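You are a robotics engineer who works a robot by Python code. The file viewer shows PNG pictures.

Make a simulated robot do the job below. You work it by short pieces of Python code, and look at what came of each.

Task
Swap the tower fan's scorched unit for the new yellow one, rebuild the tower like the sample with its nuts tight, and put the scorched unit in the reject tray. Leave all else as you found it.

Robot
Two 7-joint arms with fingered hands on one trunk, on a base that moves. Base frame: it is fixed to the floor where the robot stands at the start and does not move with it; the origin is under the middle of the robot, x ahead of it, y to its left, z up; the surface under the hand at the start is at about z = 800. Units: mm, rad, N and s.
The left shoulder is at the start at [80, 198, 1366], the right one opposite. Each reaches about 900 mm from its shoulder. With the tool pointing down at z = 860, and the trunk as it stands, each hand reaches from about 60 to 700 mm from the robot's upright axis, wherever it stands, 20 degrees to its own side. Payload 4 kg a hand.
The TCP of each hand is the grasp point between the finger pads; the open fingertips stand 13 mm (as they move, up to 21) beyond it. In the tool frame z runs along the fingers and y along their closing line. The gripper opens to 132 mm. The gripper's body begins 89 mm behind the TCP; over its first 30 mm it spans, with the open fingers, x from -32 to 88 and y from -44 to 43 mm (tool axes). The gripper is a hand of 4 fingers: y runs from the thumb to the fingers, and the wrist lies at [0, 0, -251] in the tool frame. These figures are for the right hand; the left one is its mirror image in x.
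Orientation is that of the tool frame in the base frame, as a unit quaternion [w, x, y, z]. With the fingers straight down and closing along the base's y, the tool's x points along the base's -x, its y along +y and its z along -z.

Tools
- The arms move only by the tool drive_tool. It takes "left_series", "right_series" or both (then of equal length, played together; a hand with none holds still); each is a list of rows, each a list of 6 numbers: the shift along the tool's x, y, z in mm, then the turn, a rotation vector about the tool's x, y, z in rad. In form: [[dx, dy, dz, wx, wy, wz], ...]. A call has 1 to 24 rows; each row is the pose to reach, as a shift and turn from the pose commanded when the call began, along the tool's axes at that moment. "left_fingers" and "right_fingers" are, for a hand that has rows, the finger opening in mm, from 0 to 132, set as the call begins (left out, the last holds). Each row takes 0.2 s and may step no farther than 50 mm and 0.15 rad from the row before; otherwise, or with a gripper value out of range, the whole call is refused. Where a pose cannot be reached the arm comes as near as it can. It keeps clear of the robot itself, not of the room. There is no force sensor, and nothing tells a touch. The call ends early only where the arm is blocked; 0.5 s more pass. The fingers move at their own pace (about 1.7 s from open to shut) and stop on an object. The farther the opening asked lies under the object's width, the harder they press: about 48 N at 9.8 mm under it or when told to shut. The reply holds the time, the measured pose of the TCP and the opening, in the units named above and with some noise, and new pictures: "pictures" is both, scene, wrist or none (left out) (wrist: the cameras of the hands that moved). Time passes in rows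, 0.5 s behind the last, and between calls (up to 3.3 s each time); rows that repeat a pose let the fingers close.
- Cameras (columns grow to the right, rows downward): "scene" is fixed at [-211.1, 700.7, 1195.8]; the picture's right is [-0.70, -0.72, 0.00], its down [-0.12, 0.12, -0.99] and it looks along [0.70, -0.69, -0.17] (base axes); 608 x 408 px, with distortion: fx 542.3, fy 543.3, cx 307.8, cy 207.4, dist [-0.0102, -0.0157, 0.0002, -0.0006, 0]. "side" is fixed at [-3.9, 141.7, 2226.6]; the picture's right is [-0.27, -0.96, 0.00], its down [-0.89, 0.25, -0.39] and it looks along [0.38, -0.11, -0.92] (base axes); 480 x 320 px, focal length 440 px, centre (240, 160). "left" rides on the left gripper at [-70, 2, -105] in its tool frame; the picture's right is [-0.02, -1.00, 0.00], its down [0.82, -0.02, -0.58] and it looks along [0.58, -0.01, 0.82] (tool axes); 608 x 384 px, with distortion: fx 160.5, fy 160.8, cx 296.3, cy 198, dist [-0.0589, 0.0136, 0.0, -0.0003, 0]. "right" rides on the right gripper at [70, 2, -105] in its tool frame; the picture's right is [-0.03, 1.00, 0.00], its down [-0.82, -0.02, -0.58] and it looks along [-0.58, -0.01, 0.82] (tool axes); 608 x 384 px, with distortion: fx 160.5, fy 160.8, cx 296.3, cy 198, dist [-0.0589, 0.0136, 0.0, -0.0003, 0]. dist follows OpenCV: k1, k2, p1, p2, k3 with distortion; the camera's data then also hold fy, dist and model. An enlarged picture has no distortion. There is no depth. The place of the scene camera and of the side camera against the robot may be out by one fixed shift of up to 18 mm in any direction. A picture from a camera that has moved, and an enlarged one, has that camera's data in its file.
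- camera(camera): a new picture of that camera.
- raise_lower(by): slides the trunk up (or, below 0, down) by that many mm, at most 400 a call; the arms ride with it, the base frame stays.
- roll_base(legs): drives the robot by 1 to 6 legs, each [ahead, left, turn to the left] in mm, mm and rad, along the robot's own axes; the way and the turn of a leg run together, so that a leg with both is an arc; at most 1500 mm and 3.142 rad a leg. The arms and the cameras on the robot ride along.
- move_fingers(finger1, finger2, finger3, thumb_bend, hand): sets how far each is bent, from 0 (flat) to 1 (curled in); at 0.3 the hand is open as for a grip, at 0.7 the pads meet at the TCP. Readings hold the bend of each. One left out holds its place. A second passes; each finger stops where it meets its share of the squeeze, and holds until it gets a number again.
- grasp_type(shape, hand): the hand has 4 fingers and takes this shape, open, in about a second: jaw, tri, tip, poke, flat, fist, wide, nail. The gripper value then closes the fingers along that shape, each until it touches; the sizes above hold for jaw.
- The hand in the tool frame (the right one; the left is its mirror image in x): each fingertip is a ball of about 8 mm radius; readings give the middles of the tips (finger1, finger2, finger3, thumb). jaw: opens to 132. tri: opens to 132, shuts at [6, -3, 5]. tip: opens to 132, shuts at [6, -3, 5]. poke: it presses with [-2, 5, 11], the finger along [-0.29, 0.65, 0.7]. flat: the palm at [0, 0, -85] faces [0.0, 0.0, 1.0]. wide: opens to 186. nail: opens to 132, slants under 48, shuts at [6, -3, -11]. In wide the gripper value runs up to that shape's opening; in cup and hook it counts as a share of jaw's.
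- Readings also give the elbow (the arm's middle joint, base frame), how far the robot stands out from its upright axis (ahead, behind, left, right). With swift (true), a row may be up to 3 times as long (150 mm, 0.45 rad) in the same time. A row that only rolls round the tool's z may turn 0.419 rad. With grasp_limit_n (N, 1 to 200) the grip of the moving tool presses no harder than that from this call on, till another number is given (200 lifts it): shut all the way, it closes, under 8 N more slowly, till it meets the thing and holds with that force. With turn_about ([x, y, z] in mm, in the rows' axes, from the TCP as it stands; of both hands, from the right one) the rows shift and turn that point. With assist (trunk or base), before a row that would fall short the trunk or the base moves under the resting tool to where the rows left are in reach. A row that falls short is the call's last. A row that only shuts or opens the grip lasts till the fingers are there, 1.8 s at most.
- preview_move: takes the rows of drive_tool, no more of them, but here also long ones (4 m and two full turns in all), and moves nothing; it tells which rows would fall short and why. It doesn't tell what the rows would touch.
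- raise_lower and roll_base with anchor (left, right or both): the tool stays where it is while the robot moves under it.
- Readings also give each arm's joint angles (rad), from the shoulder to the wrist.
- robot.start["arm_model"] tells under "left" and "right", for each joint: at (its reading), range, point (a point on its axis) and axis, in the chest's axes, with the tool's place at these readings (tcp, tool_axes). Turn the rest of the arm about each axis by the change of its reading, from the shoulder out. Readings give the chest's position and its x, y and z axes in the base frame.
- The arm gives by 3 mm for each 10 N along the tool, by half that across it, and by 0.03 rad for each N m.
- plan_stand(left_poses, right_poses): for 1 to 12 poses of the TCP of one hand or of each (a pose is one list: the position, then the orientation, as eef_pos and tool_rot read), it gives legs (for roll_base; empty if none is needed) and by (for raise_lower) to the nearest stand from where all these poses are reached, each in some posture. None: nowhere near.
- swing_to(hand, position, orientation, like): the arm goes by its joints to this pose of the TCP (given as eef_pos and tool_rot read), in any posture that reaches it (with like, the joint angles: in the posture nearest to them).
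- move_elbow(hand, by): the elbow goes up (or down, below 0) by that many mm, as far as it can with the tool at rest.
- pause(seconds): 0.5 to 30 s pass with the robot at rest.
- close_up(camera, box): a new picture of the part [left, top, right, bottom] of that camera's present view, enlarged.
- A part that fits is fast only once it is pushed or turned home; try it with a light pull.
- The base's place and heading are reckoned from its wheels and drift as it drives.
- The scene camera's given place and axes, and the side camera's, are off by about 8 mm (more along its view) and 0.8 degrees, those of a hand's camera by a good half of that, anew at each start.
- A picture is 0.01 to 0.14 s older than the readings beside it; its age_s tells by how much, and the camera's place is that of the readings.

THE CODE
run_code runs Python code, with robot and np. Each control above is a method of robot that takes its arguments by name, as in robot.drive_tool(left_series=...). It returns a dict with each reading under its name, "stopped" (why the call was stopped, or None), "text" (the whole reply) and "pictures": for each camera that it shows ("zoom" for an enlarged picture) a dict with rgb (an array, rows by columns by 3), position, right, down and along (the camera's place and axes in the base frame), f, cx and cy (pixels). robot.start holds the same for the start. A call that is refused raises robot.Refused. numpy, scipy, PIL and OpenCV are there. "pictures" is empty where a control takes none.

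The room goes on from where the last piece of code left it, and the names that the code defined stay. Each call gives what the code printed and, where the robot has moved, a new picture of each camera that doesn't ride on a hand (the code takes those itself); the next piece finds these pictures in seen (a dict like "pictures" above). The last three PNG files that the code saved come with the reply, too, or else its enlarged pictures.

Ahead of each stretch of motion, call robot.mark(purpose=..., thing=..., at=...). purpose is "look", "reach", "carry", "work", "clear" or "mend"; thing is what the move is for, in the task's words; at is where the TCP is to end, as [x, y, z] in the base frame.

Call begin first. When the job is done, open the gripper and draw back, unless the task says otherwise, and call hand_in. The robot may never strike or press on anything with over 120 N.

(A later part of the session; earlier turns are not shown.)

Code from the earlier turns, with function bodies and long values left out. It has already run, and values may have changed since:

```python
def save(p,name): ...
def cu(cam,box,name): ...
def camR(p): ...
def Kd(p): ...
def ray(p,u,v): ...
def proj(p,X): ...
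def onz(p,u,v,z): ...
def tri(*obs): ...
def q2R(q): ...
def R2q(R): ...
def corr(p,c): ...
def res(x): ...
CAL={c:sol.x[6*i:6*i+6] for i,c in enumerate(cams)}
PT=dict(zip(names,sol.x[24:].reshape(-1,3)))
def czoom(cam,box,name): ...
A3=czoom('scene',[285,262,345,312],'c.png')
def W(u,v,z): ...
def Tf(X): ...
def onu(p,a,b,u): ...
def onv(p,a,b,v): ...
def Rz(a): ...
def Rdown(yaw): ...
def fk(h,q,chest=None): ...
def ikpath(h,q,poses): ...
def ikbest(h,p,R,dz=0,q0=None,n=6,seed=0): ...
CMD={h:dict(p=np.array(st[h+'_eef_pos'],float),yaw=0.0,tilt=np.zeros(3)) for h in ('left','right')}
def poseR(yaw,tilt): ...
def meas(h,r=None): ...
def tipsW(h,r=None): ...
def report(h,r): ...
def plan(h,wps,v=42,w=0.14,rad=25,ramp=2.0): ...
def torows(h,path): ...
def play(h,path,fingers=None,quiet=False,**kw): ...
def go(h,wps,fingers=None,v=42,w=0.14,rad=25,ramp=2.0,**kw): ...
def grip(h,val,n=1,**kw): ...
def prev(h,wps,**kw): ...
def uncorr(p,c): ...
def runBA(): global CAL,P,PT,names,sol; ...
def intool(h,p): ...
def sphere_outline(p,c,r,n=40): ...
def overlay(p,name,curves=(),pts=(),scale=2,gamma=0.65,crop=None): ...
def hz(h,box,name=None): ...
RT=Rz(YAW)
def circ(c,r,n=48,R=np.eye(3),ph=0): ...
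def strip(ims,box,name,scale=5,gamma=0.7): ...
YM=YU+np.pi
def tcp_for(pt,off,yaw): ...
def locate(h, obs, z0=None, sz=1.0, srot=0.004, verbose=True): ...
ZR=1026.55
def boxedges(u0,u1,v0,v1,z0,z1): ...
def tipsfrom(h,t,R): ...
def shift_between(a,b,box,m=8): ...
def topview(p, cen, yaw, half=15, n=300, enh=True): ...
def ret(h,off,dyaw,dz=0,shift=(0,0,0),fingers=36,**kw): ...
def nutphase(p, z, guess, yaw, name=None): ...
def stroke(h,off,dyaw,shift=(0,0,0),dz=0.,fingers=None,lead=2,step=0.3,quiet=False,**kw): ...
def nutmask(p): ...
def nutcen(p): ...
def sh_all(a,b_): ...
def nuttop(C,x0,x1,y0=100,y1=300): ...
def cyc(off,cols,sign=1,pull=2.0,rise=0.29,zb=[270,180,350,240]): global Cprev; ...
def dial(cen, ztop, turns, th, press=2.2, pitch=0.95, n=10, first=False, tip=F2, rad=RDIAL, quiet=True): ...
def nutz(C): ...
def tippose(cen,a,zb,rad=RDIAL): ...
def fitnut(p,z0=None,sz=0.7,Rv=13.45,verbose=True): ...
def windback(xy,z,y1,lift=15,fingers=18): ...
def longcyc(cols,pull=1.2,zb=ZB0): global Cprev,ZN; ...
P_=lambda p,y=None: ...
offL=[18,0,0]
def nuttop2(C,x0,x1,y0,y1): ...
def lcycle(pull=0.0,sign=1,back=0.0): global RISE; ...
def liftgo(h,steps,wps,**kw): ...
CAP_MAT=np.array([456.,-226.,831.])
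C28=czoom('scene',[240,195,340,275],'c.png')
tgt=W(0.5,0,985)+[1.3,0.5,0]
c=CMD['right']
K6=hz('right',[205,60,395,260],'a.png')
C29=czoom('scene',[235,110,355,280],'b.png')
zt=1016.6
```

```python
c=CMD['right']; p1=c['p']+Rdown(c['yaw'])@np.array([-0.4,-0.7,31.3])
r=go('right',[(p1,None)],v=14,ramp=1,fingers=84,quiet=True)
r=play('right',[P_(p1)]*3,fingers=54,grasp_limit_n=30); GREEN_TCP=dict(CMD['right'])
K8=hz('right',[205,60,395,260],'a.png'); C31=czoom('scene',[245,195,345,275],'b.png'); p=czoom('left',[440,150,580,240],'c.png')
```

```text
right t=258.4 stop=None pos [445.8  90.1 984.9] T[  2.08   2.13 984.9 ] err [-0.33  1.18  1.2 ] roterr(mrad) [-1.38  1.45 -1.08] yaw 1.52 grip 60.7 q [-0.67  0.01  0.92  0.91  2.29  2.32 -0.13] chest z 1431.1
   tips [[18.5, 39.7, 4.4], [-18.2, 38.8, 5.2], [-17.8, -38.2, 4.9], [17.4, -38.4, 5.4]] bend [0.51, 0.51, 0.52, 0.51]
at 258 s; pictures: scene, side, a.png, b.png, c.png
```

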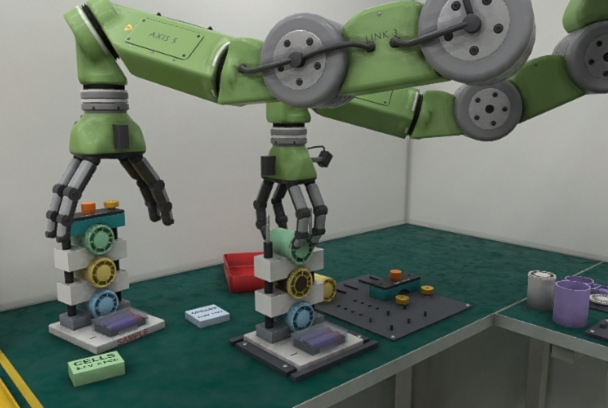

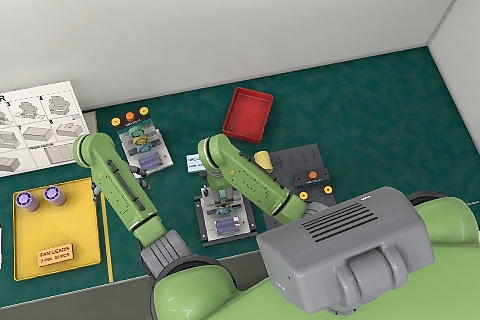

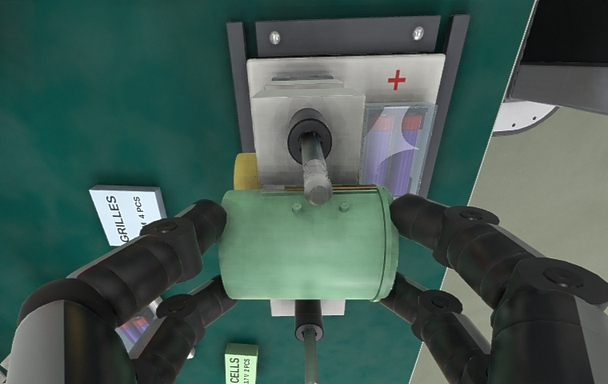

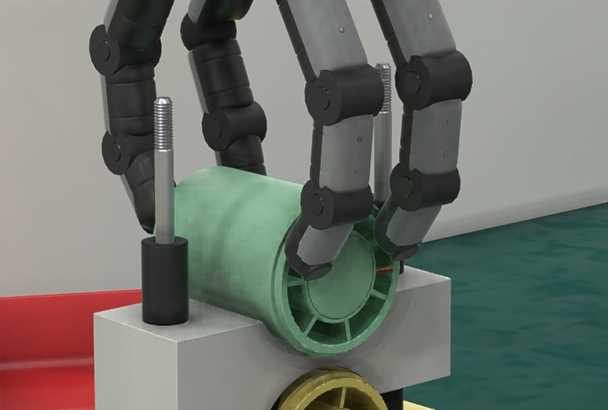

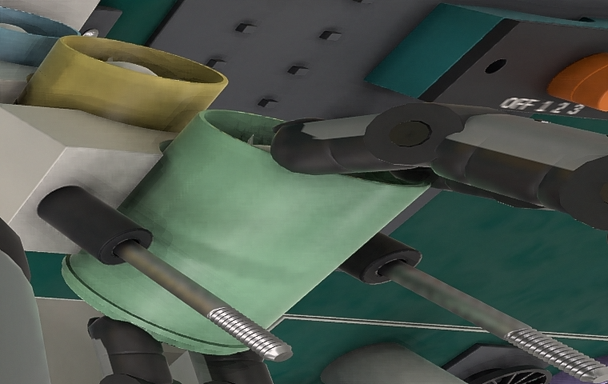

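```python
RAIL=(PT['r1n']+PT['r1f']+PT['r2n']+PT['r2f'])/4; print(RAIL)
A3c=corr(uncorr(A3,np.r_[3.5,-0.2,14.3,np.radians([-0.5,0.5,0.0])]),CAL['S'])
c=CMD['right']; tgt=np.array([RAIL[0]+1.3,RAIL[1]-0.3,852.])
robot.mark(purpose='carry',thing='green unit',at=list(tgt-[0,0,7]))
wps=[(W(2,1,1010),YM),(W(100,1,1022),YM),(np.array([548,-120,985.]),YM),(tgt+[0,0,55],YM),(tgt,YM)]
prev('right',wps,v=40,rad=35)
r=liftgo('right',[3,9],wps,v=40,rad=35)
E12=czoom('scene',[300,245,400,312],'a.png'); K9=hz('right',[205,60,395,260],'b.png'); E13=czoom('side',[245,135,315,185],'c.png')
```

```text
[ 544.32 -168.09  808.3 ]
14 every row is in reach
right fingertips at the last pose, as now bent (base frame): [[505.0, -184.0, 849.0], [507.0, -148.0, 849.0], [584.0, -152.0, 849.0], [582.0, -188.0, 849.0]]
right t=262.1 stop=None pos [ 545.1 -168.2  851.8] T[ 115.21 -250.42  851.8 ] err [-0.52  0.19 -0.2 ] roterr(mrad) [ 0.08  2.83 -1.08] yaw 1.52 grip 60.4 q [-0.06  0.13  0.61  0.74  2.59  1.79 -0.44] chest z 1433.2
   tips [[18.5, 39.7, 4.4], [-18.2, 38.8, 5.2], [-17.8, -38.2, 4.9], [18.1, -36.5, 4.8]] bend [0.51, 0.51, 0.52, 0.51]
at 262 s; pictures: scene, side, a.png, b.png, c.png
```

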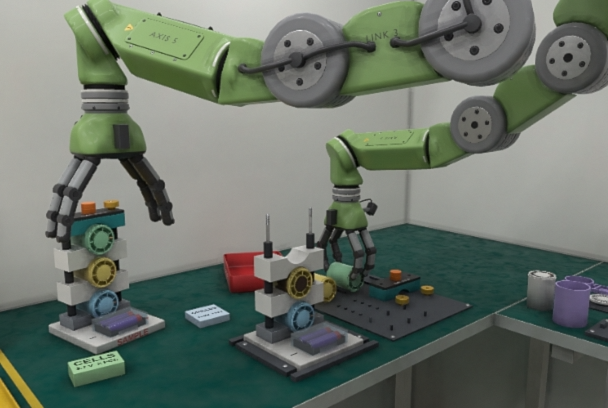

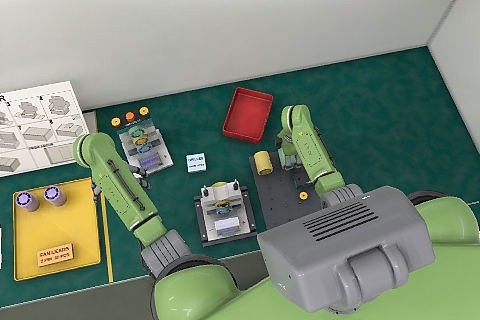

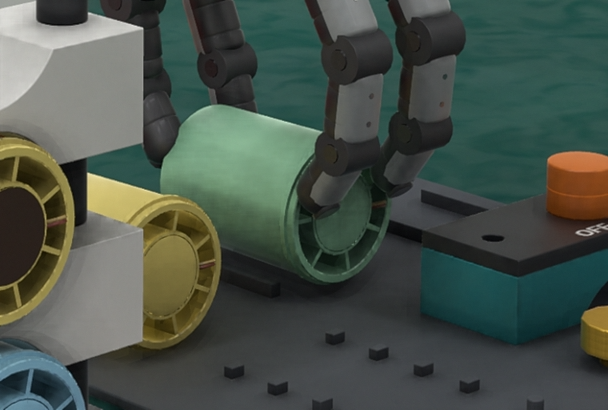

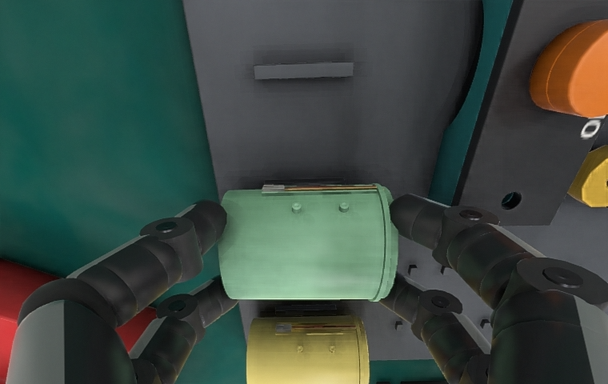

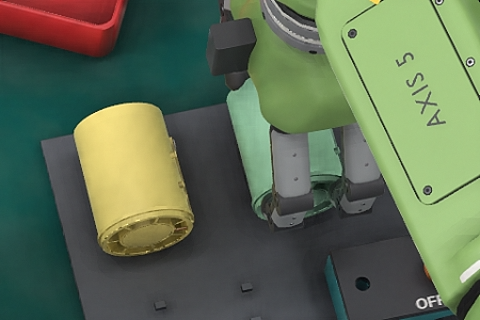

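```python
t,R=locate('right',[(K9,Tf(PT['r3f']),255,68),(K9,Tf(PT['r3n']),352,64)],z0=852,sz=0.7)
print('rail centre',Tf(RAIL))
print('yellow hub',tri((E12,171,263),(E13,147,235)),Tf(tri((E12,171,263),(E13,147,235))[0]))
print('green hub',onv(E12,341,222,t[1]),onu(E12,341,222,t[0]-32))
```

```text
TCP in tower [ 115.3  -251.93  852.18] minus cmd [-0.44 -1.35  0.18] rot mrad [-0.39  0.08 -3.24] res [-0.6 -1.7  0.6  1.8]
rail centre [ 114.43 -250.35  808.3 ]
yellow hub (array([513.47, -80.92, 835.67]), [0.4, 0.4]) [  78.9  -164.98  835.67]
green hub [  82.57 -251.93  830.13] [  83.3  -252.71  829.78]
at 262 s; pictures: none, as the robot has not moved
```

```python
def ring(u,v,z,r,n=48):
    a=np.linspace(0,2*np.pi,n+1); return np.array([W(u,v+r*np.cos(k),z+r*np.sin(k)) for k in a])
def unitcurves(u,v,z): return [ring(u-32,v,z,25.3),ring(u-32,v,z,14),ring(u-28,v,z,26.6),ring(u+32,v,z,25.3)]
cur=unitcurves(t[0],t[1],834.8)+unitcurves(114.4,-166,829.5)
overlay(E12,'a.png',[proj(E12,k) for k in cur],crop=(80,80,440,370),scale=3)
overlay(E13,'b.png',[proj(E13,k) for k in cur],crop=(40,60,400,300),scale=3)
overlay(C31,'c.png',[proj(C31,k) for k in unitcurves(0.5,0.6,967.5)],crop=(120,140,440,380),scale=3)
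```

```text
at 262 s; pictures: a.png, b.png, c.png
```

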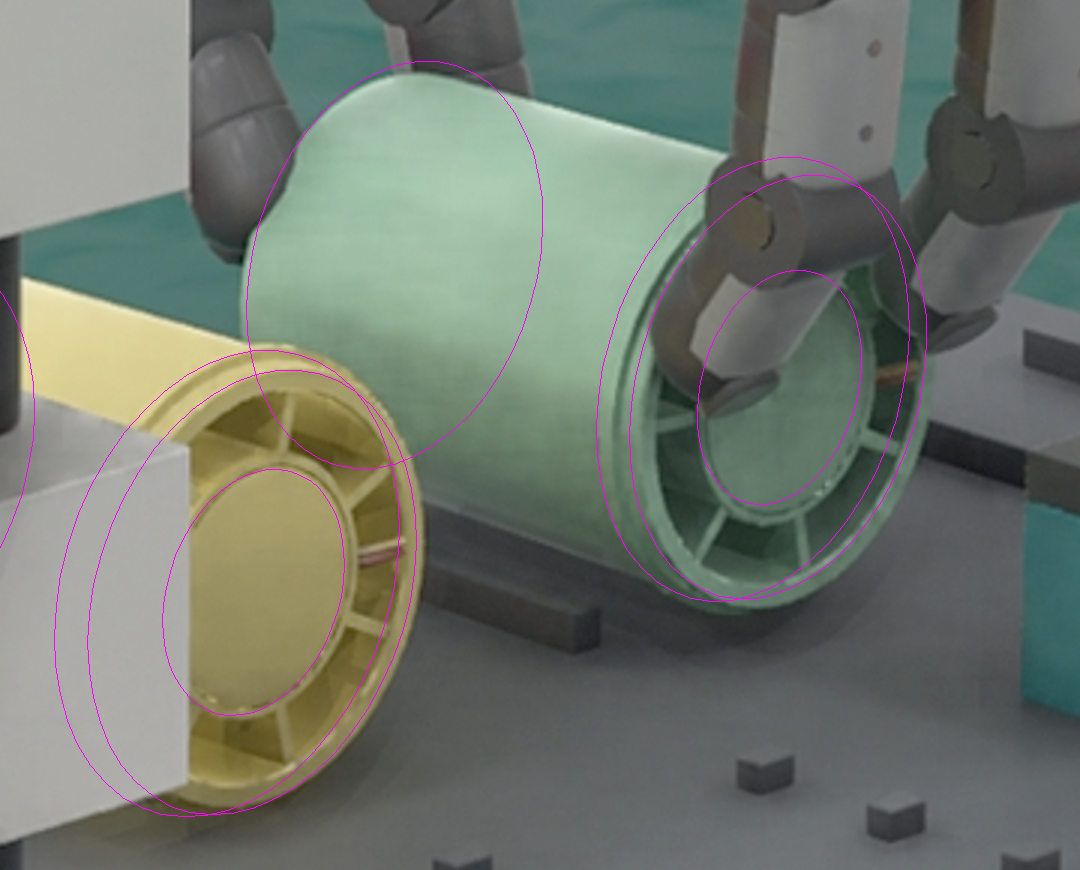

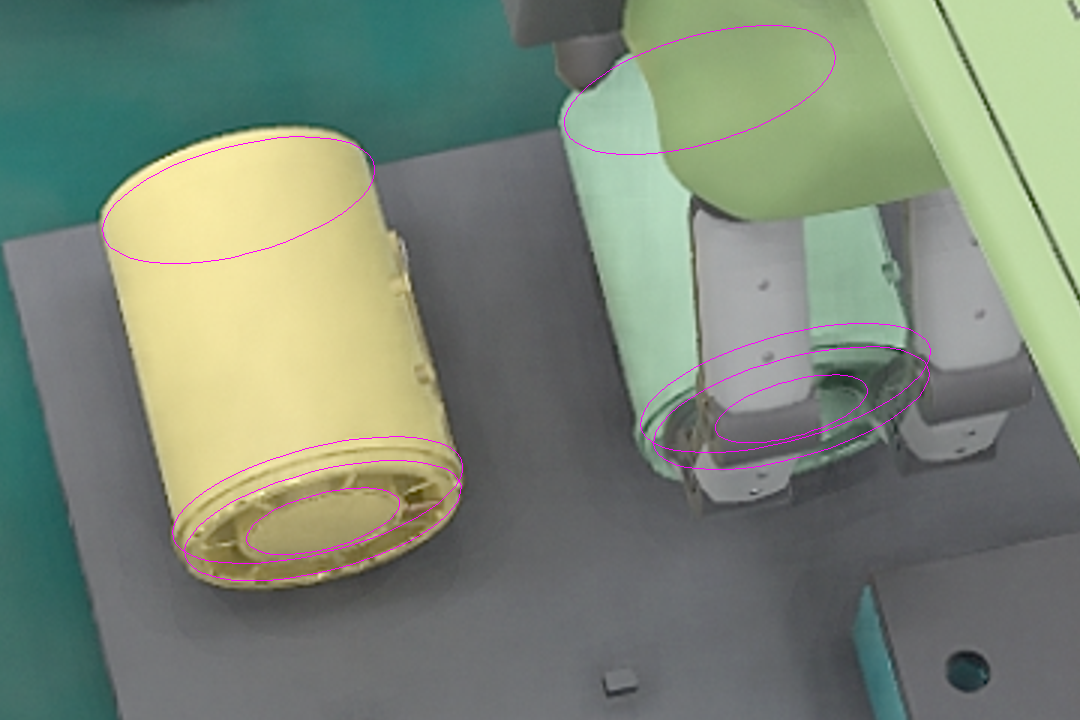

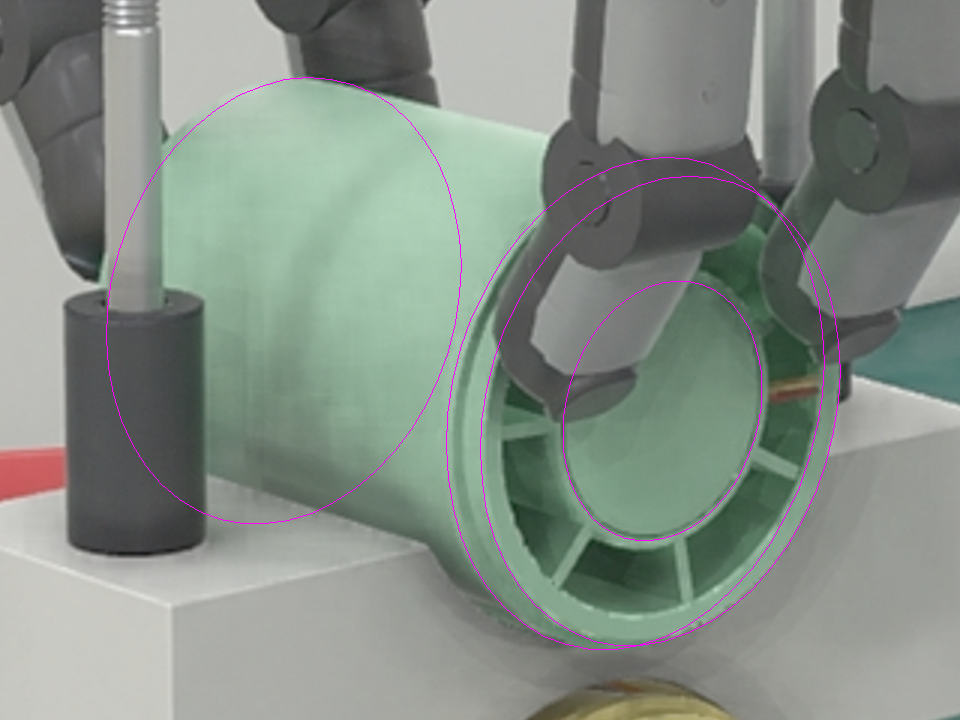

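```python
c=CMD['right']; r=go('right',[(c['p']+RT@np.array([-0.5,1.4,-4.2]),None)],v=3,ramp=1); GREENM_TCP=dict(CMD['right'])
c=CMD['right']; robot.mark(purpose='clear',thing='green unit',at=list(c['p']+[0,0,40]))
play('right',[P_(c['p']),P_(c['p']),P_(c['p']+[0,0,10]),P_(c['p']+[0,0,36])],fingers=82,quiet=True)
K10=hz('right',[205,60,395,260],'c.png'); K10c=dict(CMD['right'])
RODR=np.array([442.9,43.2,0]); RODL=np.array([447.9,134.8,0])
tgt=tcp_for(RODR+[0,0,980],offL,YM)
robot.mark(purpose='reach',thing='right sleeve',at=list(tgt))
c=CMD['right']
r=go('right',[(c['p']+[-5,10,90],YM),(np.array([475,-30,1050.]),YM),(tgt+[0,0,75],YM),(tgt,YM)],fingers=32,v=44,rad=35)
K11=hz('right',[255,105,345,200],'a.png'); C32=czoom('scene',[270,195,350,260],'b.png')
```

```text
right t=262.8 stop=None pos [ 545.2 -166.4  850.2] T[ 115.21 -248.62  850.2 ] err [-0.    0.56  2.4 ] roterr(mrad) [ 0.08  2.83 -1.08] yaw 1.52 grip 60.4 q [-0.07  0.14  0.6   0.74  2.59  1.78 -0.43] chest z 1433.2
   tips [[18.5, 39.7, 4.4], [-18.2, 38.8, 5.2], [-17.8, -38.2, 4.9], [18.1, -36.5, 4.8]] bend [0.51, 0.51, 0.52, 0.51]
right t=268.0 stop=None pos [442.2  60.2 981.3] T[  0.1  -27.92 981.3 ] err [-1.67 -0.97  1.3 ] roterr(mrad) [1.45 1.38 0.37] yaw 1.52 grip 31.4 q [-0.62 -0.08  0.95  0.97  2.27  2.34 -0.19] chest z 1433.1
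   tips [[18.4, 23.9, 4.5], [-17.8, 22.2, 4.8], [-17.5, -23.6, 4.6], [17.3, -23.1, 4.7]] bend [0.6, 0.61, 0.6, 0.6]
at 268 s; pictures: scene, side, c.png, a.png, b.png
```

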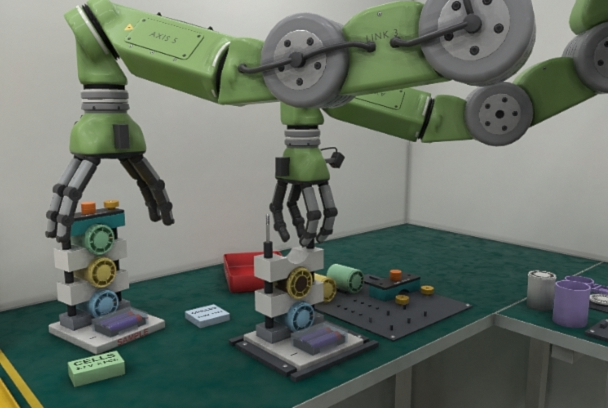

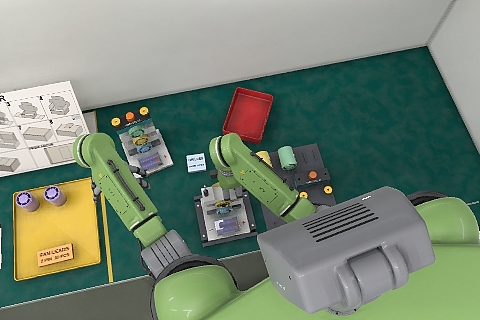

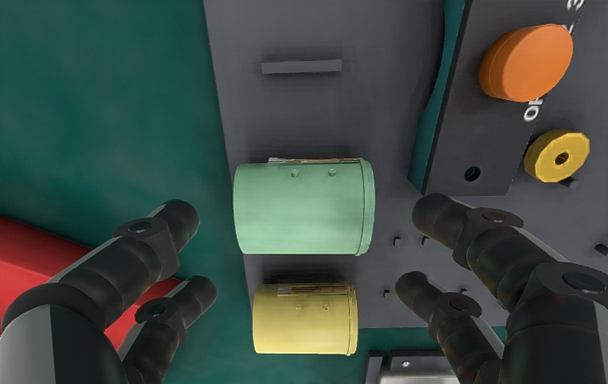

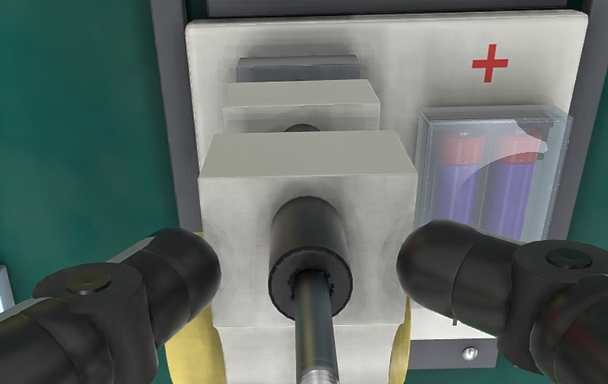

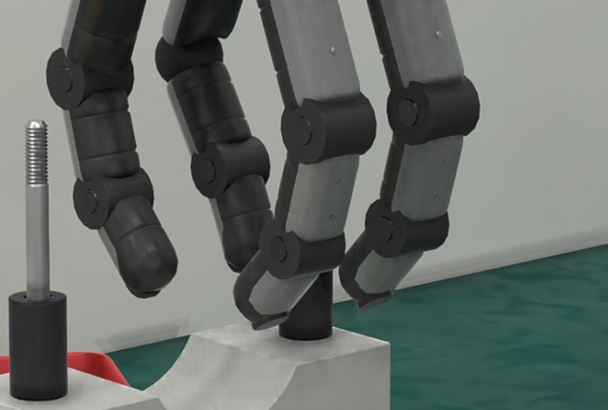

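```python
print('sleeve top (scene)',onu(C32,37,297,0.5),'bottom',onu(C32,39,393,0.5),'saddle top',onu(C32,390,343,-21.5))
for z in (-2,-1,0,1): 
    a,b=onz(K11,268,285,z),onz(K11,353,285,z); print(z,onz(K11,310.5,285,z),'dia',np.linalg.norm(a-b), 'near/far',onz(K11,310.5,246,z)[0],onz(K11,310.5,324,z)[0])
for z in (24,25,26,27): print(z,onz(K11,199,177,z),onz(K11,417,173,z),onz(K11,309,196,z))
```

```text
sleeve top (scene) [  0.5   46.53 980.75] bottom [  0.5   46.24 955.32] saddle top [-21.5  -56.97 954.97]
-2 [18.09  0.24 -2.  ] dia 14.46756015623427 near/far 25.194009199447017 10.394343182412165
-1 [17.57  0.27 -1.  ] dia 14.616641170751167 near/far 24.753168571369123 9.800999354036179
0 [17.06  0.29  0.  ] dia 14.765722185268062 near/far 24.312327943291223 9.2076555256602
1 [16.54  0.32  1.  ] dia 14.914803199784957 near/far 23.871487315213315 8.614311697284215
24 [ 28.55 -20.73  24.  ] [28.45 21.58 24.  ] [24.33  0.65 24.  ]
25 [ 28.23 -20.88  25.  ] [28.13 21.78 25.  ] [23.98  0.67 25.  ]
26 [ 27.91 -21.03  26.  ] [27.81 21.97 26.  ] [23.63  0.7  26.  ]
27 [ 27.59 -21.18  27.  ] [27.49 22.17 27.  ] [23.27  0.72 27.  ]
at 268 s; pictures: none, as the robot has not moved
```

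```python
c=CMD['right']; p1=c['p']+Rdown(c['yaw'])@np.array([-1.0,0.2,1.0])
r=play('right',[P_(p1)]*4,fingers=6,grasp_limit_n=16); SLR_TCP=dict(CMD['right'])
K12=hz('right',[255,105,345,200],'c.png')
robot.mark(purpose='carry',thing='right sleeve',at=list(p1+[0,0,84]))
r=go('right',[(p1+[0,0,84],None)],v=16,ramp=1.5)
K13=hz('right',[255,105,345,200],'a.png'); C33=czoom('scene',[270,160,350,225],'b.png')
```

```text
right t=269.2 stop=None pos [443.1  60.7 980.2] T[  0.98 -27.37 980.2 ] err [-0.63 -1.48  1.2 ] roterr(mrad) [ 2.83 -0.08 -2.46] yaw 1.52 grip 14.0 q [-0.62 -0.07  0.95  0.97  2.28  2.33 -0.19] chest z 1433.0
   tips [[18.2, 12.1, 4.3], [-17.2, 5.9, 1.3], [-18.5, -5.2, 0.9], [18.4, -12.1, 4.4]] bend [0.69, 0.72, 0.72, 0.66]
right t=271.0 stop=None pos [ 443.    62.9 1064.2] T[   0.76  -25.18 1064.2 ] err [-0.73  0.72  1.2 ] roterr(mrad) [ 2.83 -0.08  0.37] yaw 1.52 grip 12.9 q [-0.62 -0.1   1.23  0.85  2.06  2.62 -0.4 ] chest z 1433.0
   tips [[18.2, 12.1, 4.3], [-17.2, 5.9, 1.3], [-18.5, -5.2, 0.9], [18.4, -12.1, 4.4]] bend [0.68, 0.72, 0.72, 0.66]
at 271 s; pictures: scene, side, c.png, a.png, b.png
```

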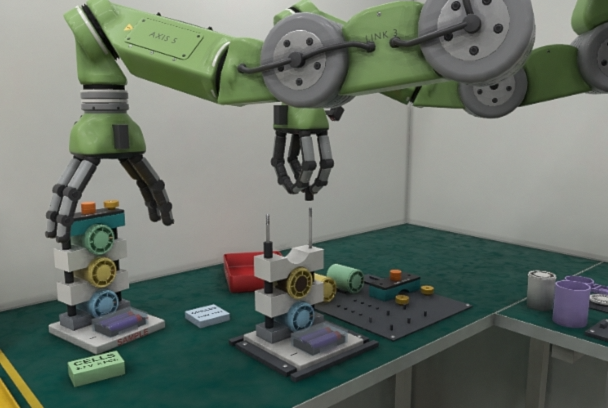

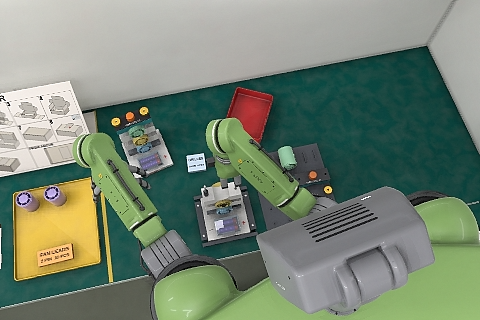

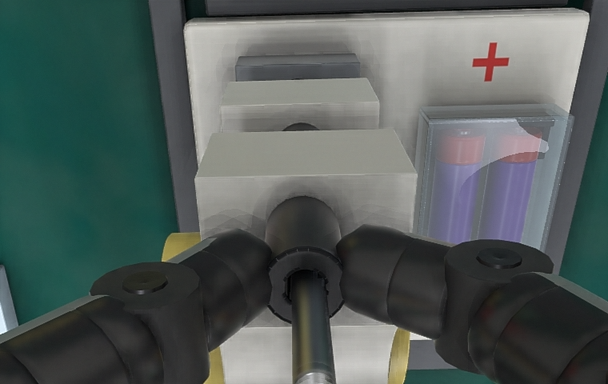

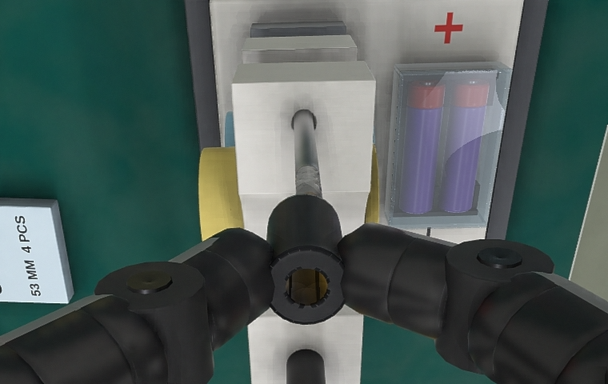

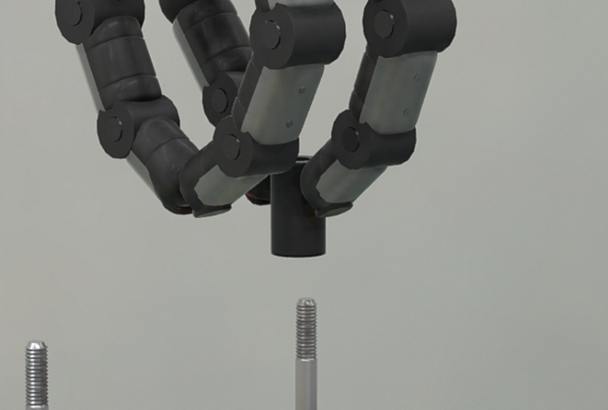

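```python
print(PT['p1f'],PT['p1n'])
c=CMD['right']; offS=[17.5,0,0]; tgt=tcp_for(np.r_[PT['p1n'][:2]+[1.0,-0.5],842],offS,YM)
robot.mark(purpose='carry',thing='right sleeve',at=list(tgt-[0,0,14]))
r=go('right',[(np.array([385,-35,1062.]),YM),(tgt+[0,0,110],YM),(tgt,YM)],v=40,rad=45,ramp=2.5)
def scz(X,w=50,name='b.png',cam='scene'):
    u,v=proj(corr(robot.start['pictures'][cam],CAL['S' if cam=='scene' else 'D']),X)[0]; h=w*(410/608 if cam=='scene' else 2/3)
    return czoom(cam,[int(round(u-w/2)),int(round(v-h/2)),int(round(u+w/2)),int(round(v+h/2))],name)
K14=hz('right',[265,115,335,190],'a.png'); E14=scz(PT['p1n']+[0,0,12],60); E15=scz(PT['p1n']+[0,0,10],40,'c.png','side')
```

```text
[389.42 -63.72 813.45] [339.87 -61.26 813.4 ]
right t=273.6 stop=None pos [341.3 -44.9 842.4] T[ -94.96 -138.32  842.4 ] err [-0.52 -0.61  0.4 ] roterr(mrad) [1.45 1.38 0.37] yaw 1.52 grip 12.9 q [-0.53 -0.52  0.79  1.28  2.54  1.89 -0.02] chest z 1433.0
   tips [[18.2, 12.1, 4.3], [-17.2, 5.9, 1.3], [-18.5, -5.2, 0.9], [18.4, -12.1, 4.4]] bend [0.68, 0.72, 0.72, 0.66]
at 274 s; pictures: scene, side, a.png, b.png, c.png
```

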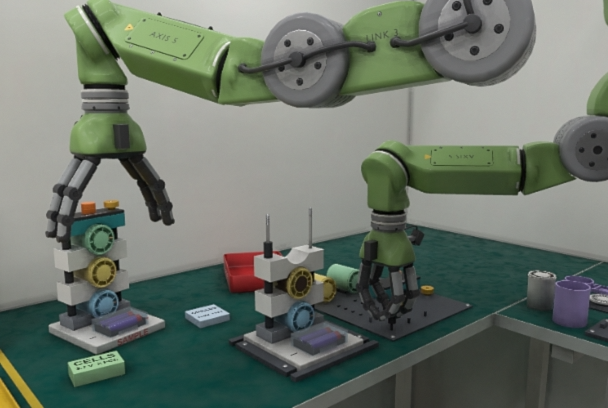

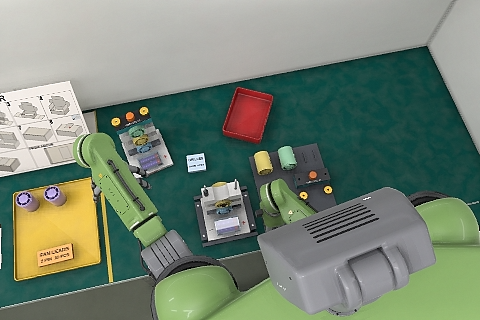

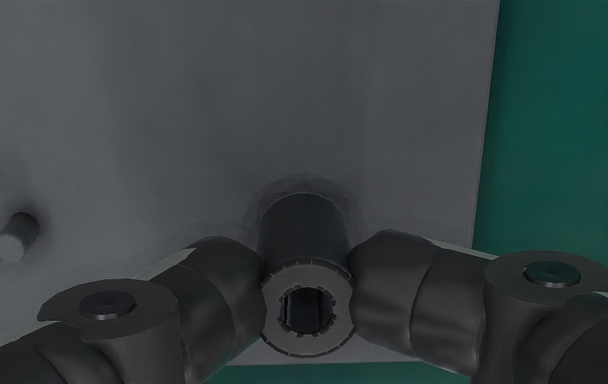

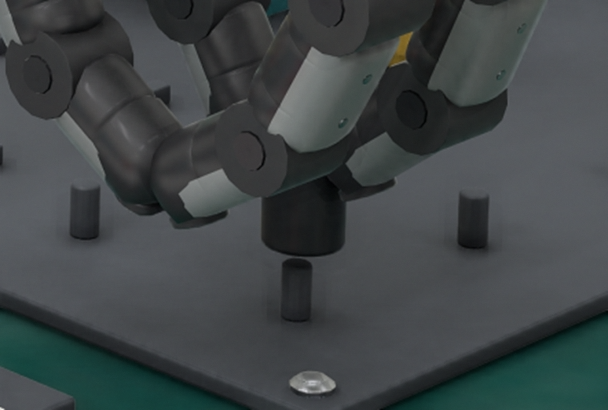

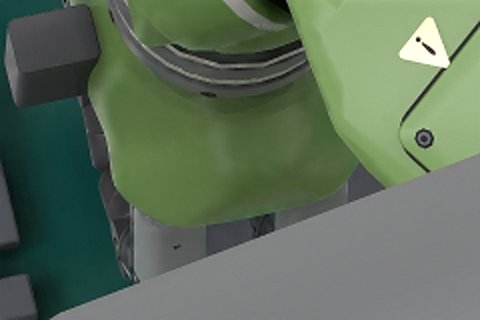

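```python
K15=hz('right',[225,55,375,200],'a.png'); overlay(K15,'a.png',gamma=0.5)
pm,Rm=meas('right')
for n in ('p1f','p2f','p2n','p1n','mscr'): print(n,proj(K15,Rm.T@(PT[n]-pm))*2)
def sleevefit(p,top,bot):
    # top: centre of the top ring; bot: near edge of the lower rim
    zt=-0.6; a=onz(p,*top,zt); b=onz(p,*bot,zt+25.5)-[7.4,0,0]; return a,b
print(sleevefit(K14,(307.5,311),(303,194)))
```

```text
p1f [[313.98 571.55]]
p2f [[228.61 207.53]]
p2n [[610.19 197.07]]
p1n [[611.67 564.2 ]]
mscr [[726.39 654.59]]
(array([17.02, -0.37, -0.6 ]), array([16.87, -0.48, 24.9 ]))
at 274 s; pictures: a.png
```

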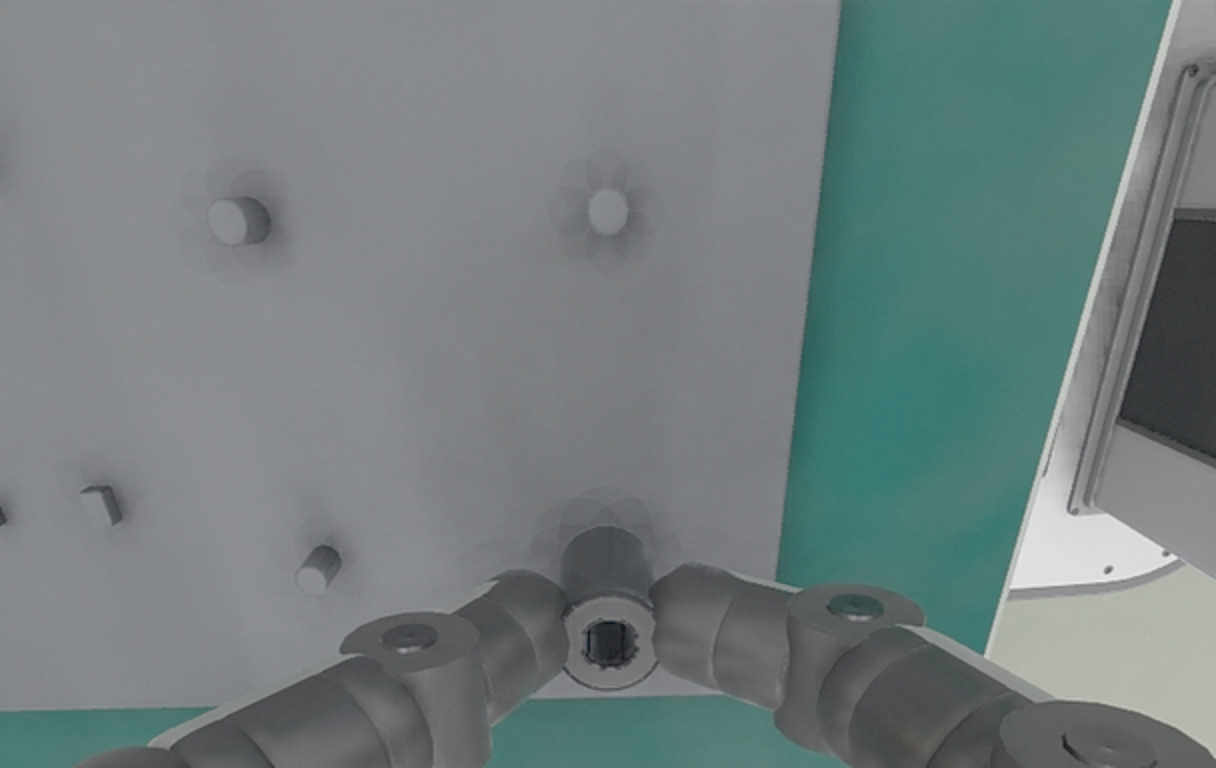

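```python
for zt in (28.5,29.5,30.5):
    a=onz(K15,311/2,580/2,zt); b=onz(K15,228/2,221/2,zt); c_=onz(K15,608/2,211/2,zt)
    print(zt,'p1f',a,'p2f',b,'p2n',c_,'p1n',a+c_-b,np.linalg.norm(a-b),np.linalg.norm(b-c_))
```

```text
28.5 p1f [ 14.92 -49.8   28.5 ] p2f [ 65.01 -49.76  28.5 ] p2n [65.04  0.2  28.5 ] p1n [14.95  0.16 28.5 ] 50.087877647671036 49.962679436287566
29.5 p1f [ 14.51 -50.17  29.5 ] p2f [ 64.99 -50.13  29.5 ] p2n [65.02  0.22 29.5 ] p1n [14.54  0.18 29.5 ] 50.48058528667802 50.354405474629694
30.5 p1f [ 14.09 -50.54  30.5 ] p2f [ 64.96 -50.51  30.5 ] p2n [64.99  0.24 30.5 ] p1n [14.12  0.2  30.5 ] 50.873292925684986 50.746131512971814
at 274 s; pictures: none, as the robot has not moved
```

```python
c=CMD['right']; Rr=Rdown(c['yaw']); p1=c['p']+Rr@np.array([-1.95,0.65,0.5])
r=play('right',[P_(p1),P_(p1-[0,0,1.5]),P_(p1-[0,0,5]),P_(p1-[0,0,9.5]),P_(p1-[0,0,13.2])]); SLRM_TCP=dict(CMD['right'])
K14=hz('right',[265,115,335,190],'a.png'); E14=scz(PT['p1n']+[0,0,12],60)
```

```text
right t=275.0 stop=None pos [339.6 -41.7 830.6] T[ -96.83 -135.22  830.6 ] err [-1.68  0.61  2.3 ] roterr(mrad) [1.45 1.38 0.37] yaw 1.52 grip 12.9 q [-0.54 -0.5   0.76  1.26  2.56  1.84  0.01] chest z 1433.0
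   tips [[18.2, 12.1, 4.3], [-17.2, 5.9, 1.3], [-18.5, -5.2, 0.9], [18.4, -12.1, 4.4]] bend [0.68, 0.72, 0.72, 0.66]
at 275 s; pictures: scene, side, a.png, b.png
```

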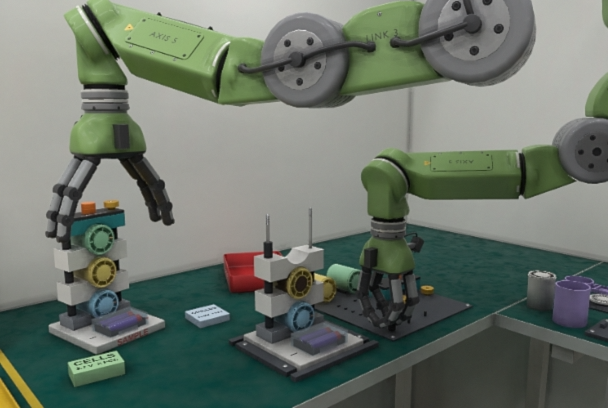

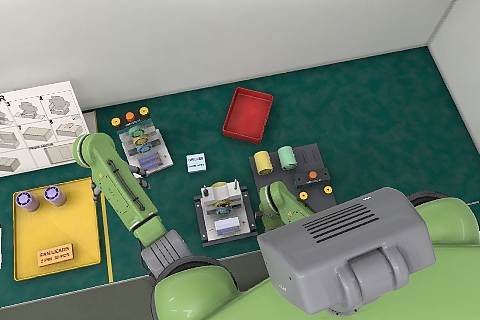

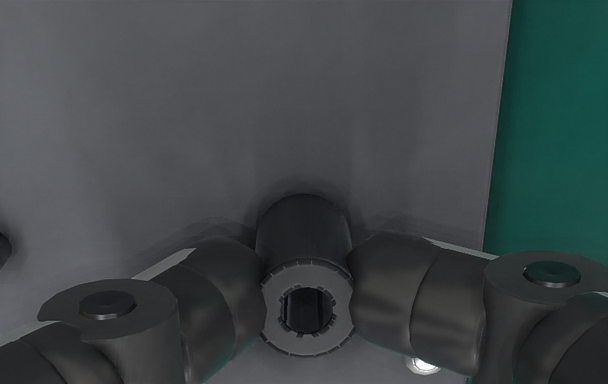

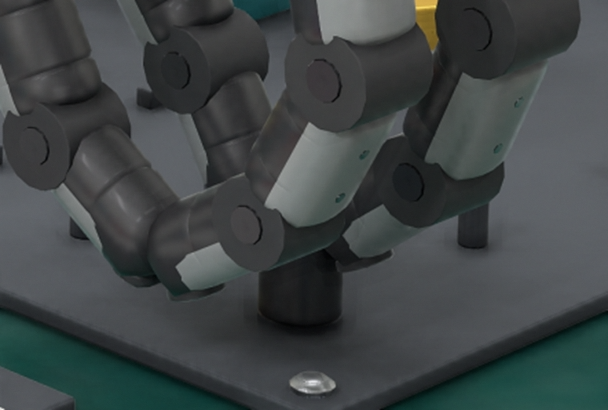

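```python
c=CMD['right']; robot.mark(purpose='clear',thing='right sleeve',at=list(c['p']+[0,0,40]))
tgt=tcp_for(RODL+[0,0.8,979.2],offL,YM)
play('right',[P_(c['p']),P_(c['p']+[0,0,2]),P_(c['p']+[0,0,14]),P_(c['p']+[0,0,40])],fingers=30,quiet=True)
robot.mark(purpose='reach',thing='left sleeve',at=list(tgt))
c=CMD['right']
r=go('right',[(c['p']+[0,0,90],YM),(np.array([375,40,1058.]),YM),(tgt+[0,0,80],YM),(tgt,YM)],v=44,rad=35)
K11=hz('right',[255,105,345,200],'a.png'); C32=czoom('scene',[230,195,310,260],'b.png')
```

```text
right t=280.0 stop=None pos [447.6 156.2 980.6] T[  0.31  68.23 980.6 ] err [-1.27  2.63  1.4 ] roterr(mrad) [-1.3   4.28 -2.46] yaw 1.52 grip 29.9 q [-0.76  0.25  0.73  0.8   2.35  2.22  0.03] chest z 1432.3
   tips [[18.2, 23.2, 4.9], [-18.1, 22.8, 5.3], [-18.8, -23.3, 4.9], [18.7, -23.6, 5.4]] bend [0.61, 0.61, 0.61, 0.61]
at 280 s; pictures: scene, side, a.png, b.png
```

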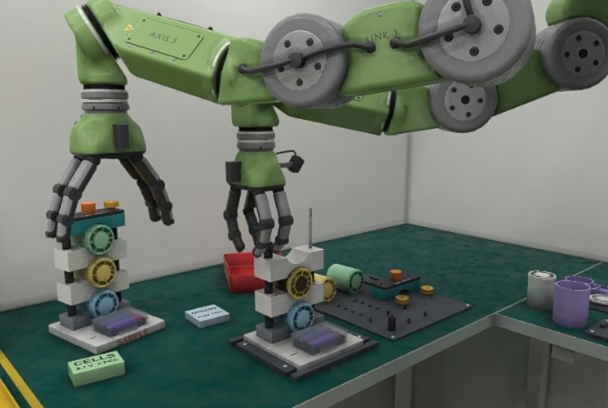

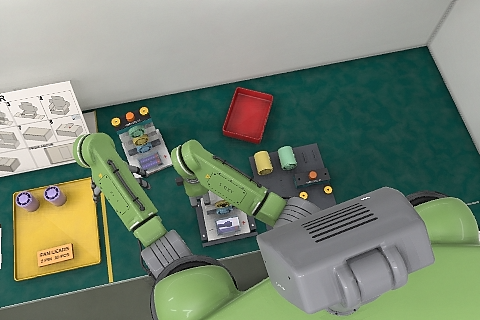

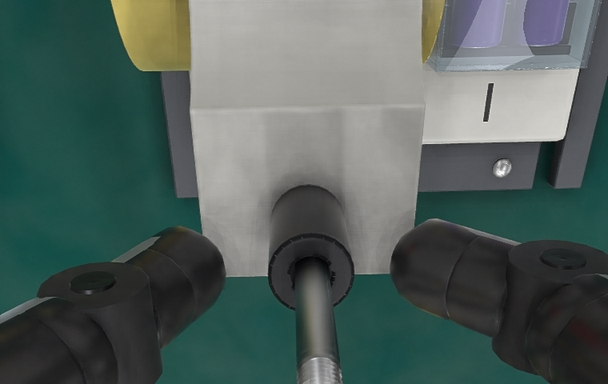

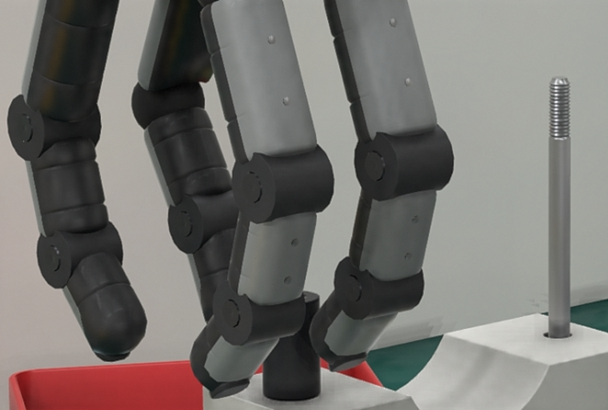

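```python
x=onz(K11,311.5,272,-0.3); print(x)
c=CMD['right']; p1=c['p']+Rdown(c['yaw'])@np.array([x[0]-17.8,x[1]-0.2,0])
r=play('right',[P_(p1)]*4,fingers=6,grasp_limit_n=16); SLL_TCP=dict(CMD['right'])
tgt=SLRM_TCP['p']+(PT['p1f']-PT['p1n'])+[0,0.6,14.5]
robot.mark(purpose='carry',thing='left sleeve',at=list(tgt-[0,0,14]))
r=liftgo('right',[4,14,28,44,60,74],[(p1+[0,0,100],YM),(np.array([392,-35,1072.]),YM),(tgt+[0,0,110],YM),(tgt,YM)],v=40,rad=30,ramp=2.0)
K14=hz('right',[265,115,335,190],'c.png'); E14=scz(PT['p1f']+[0,0,12],60)
K15=hz('right',[225,55,375,200],'a.png'); overlay(K15,'a.png',gamma=0.5)
```

```text
[19.68  0.46 -0.3 ]
right t=281.2 stop=None pos [447.7 152.9 980.3] T[  0.58  64.94 980.3 ] err [-0.81  1.19  1.1 ] roterr(mrad) [ 1.45  1.38 -2.46] yaw 1.52 grip 13.0 q [-0.76  0.24  0.74  0.81  2.35  2.23  0.02] chest z 1432.3
   tips [[18.3, 11.8, 3.6], [-18.2, 5.3, 2.8], [-17.6, -6.1, 2.7], [17.7, -12.9, 4.1]] bend [0.68, 0.72, 0.72, 0.66]
right t=285.4 stop=None pos [390.1 -42.5 845.3] T[ -46.37 -133.29  845.3 ] err [-0.73  1.67  2.44] roterr(mrad) [ 0.08  2.83 -2.46] yaw 1.52 grip 6.0 q [-0.46 -0.38  0.81  1.13  2.54  1.89 -0.09] chest z 1434.6
   tips [[17.7, 11.6, 4.7], [-17.7, 10.7, 5.0], [-17.8, -11.3, 5.4], [18.7, -11.1, 4.9]] bend [0.68, 0.68, 0.68, 0.68]
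at 285 s; pictures: scene, side, c.png, b.png, a.png
```

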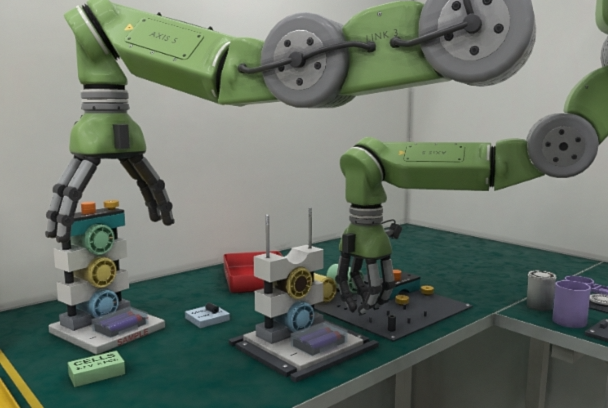

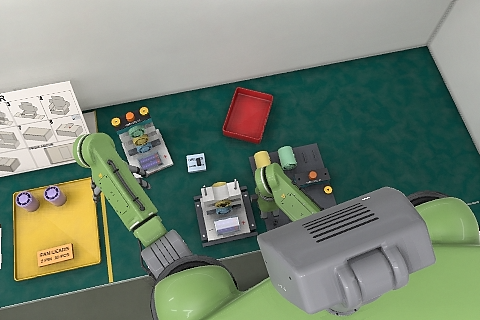

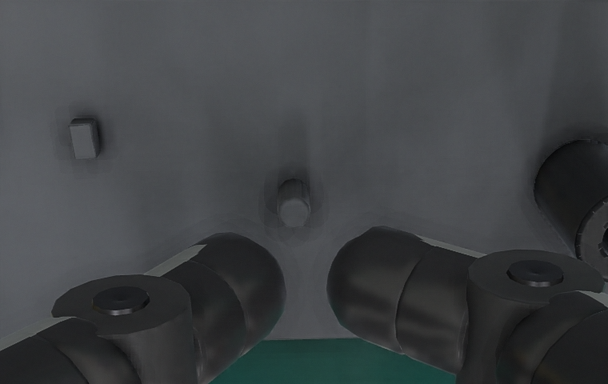

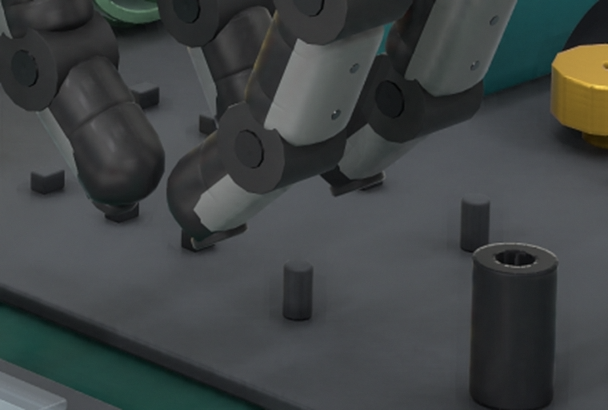

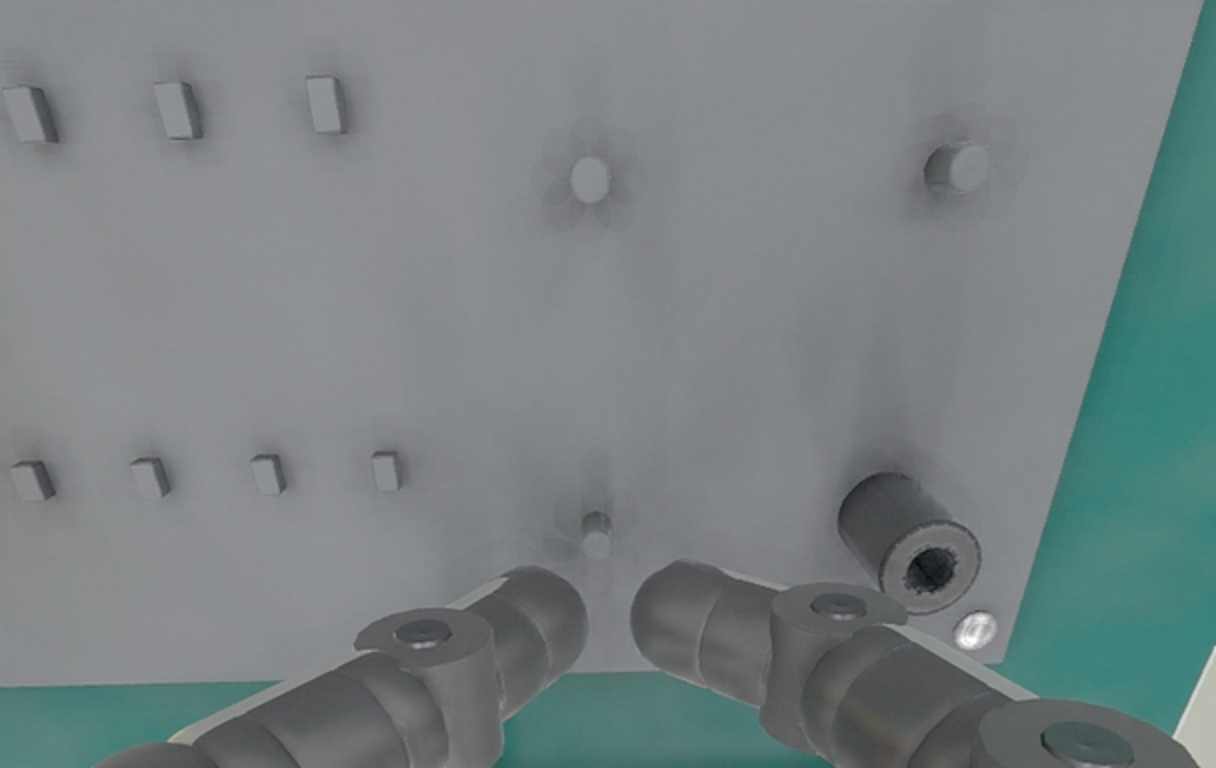

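```python
M1=czoom('scene',[180,290,240,330],'a.png'); M2=czoom('side',[176,148,216,175],'b.png'); M3=czoom('left',[400,20,490,95],'c.png')
for n in ('gTL','gTR','gBR','gBL'): print(n,proj(M1,PT[n])[0],proj(M2,PT[n])[0])
```

```text
gTL [ 50.55 219.63] [126.94  91.39]
gTR [342.66 148.16] [333.58  60.5 ]
gBR [504.27 240.36] [360.49 249.65]
gBL [202.99 320.16] [150.4  280.76]
at 285 s; pictures: a.png, b.png, c.png
```

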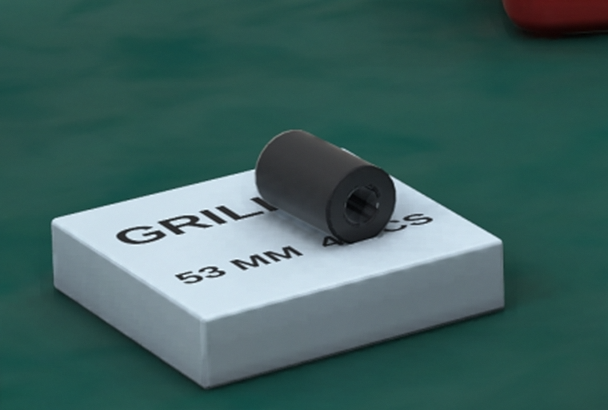

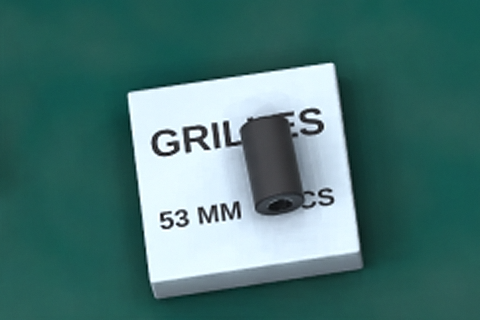

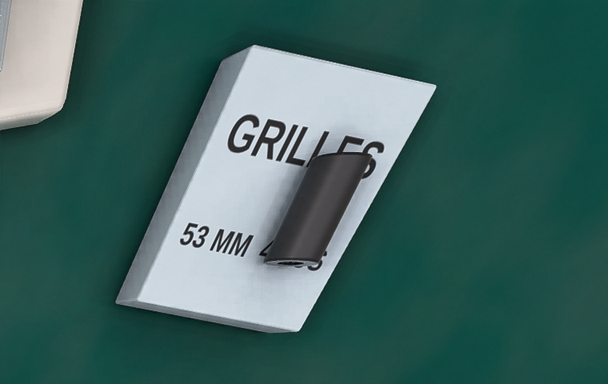

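```python
TOW=np.array([445.4,89.0,0])
tgt=TOW+[0,0,945]
robot.mark(purpose='reach',thing='upper saddle',at=list(tgt))
c=CMD['right']
r=go('right',[(c['p']+[0,-5,110],YM),(np.array([405,10,1058.]),YM),(tgt+[0,0,112],YM),(tgt+[0,0,22],YM)],fingers=64,v=44,rad=32)
K16=hz('right',[215,60,385,260],'a.png'); C34=czoom('scene',[240,200,340,300],'b.png')
```

```text
right t=288.7 stop=None pos [446.   90.  967.4] T[  2.29   2.04 967.4 ] err [0.6 1.  0.4] roterr(mrad) [ 1.45  1.38 -2.46] yaw 1.52 grip 63.6 q [-0.67  0.03  0.84  0.94  2.32  2.27 -0.09] chest z 1431.7
   tips [[17.9, 39.9, 5.4], [-18.2, 39.7, 5.7], [-18.1, -40.3, 6.1], [17.3, -39.9, 5.4]] bend [0.51, 0.51, 0.51, 0.51]
at 289 s; pictures: scene, side, a.png, b.png
```

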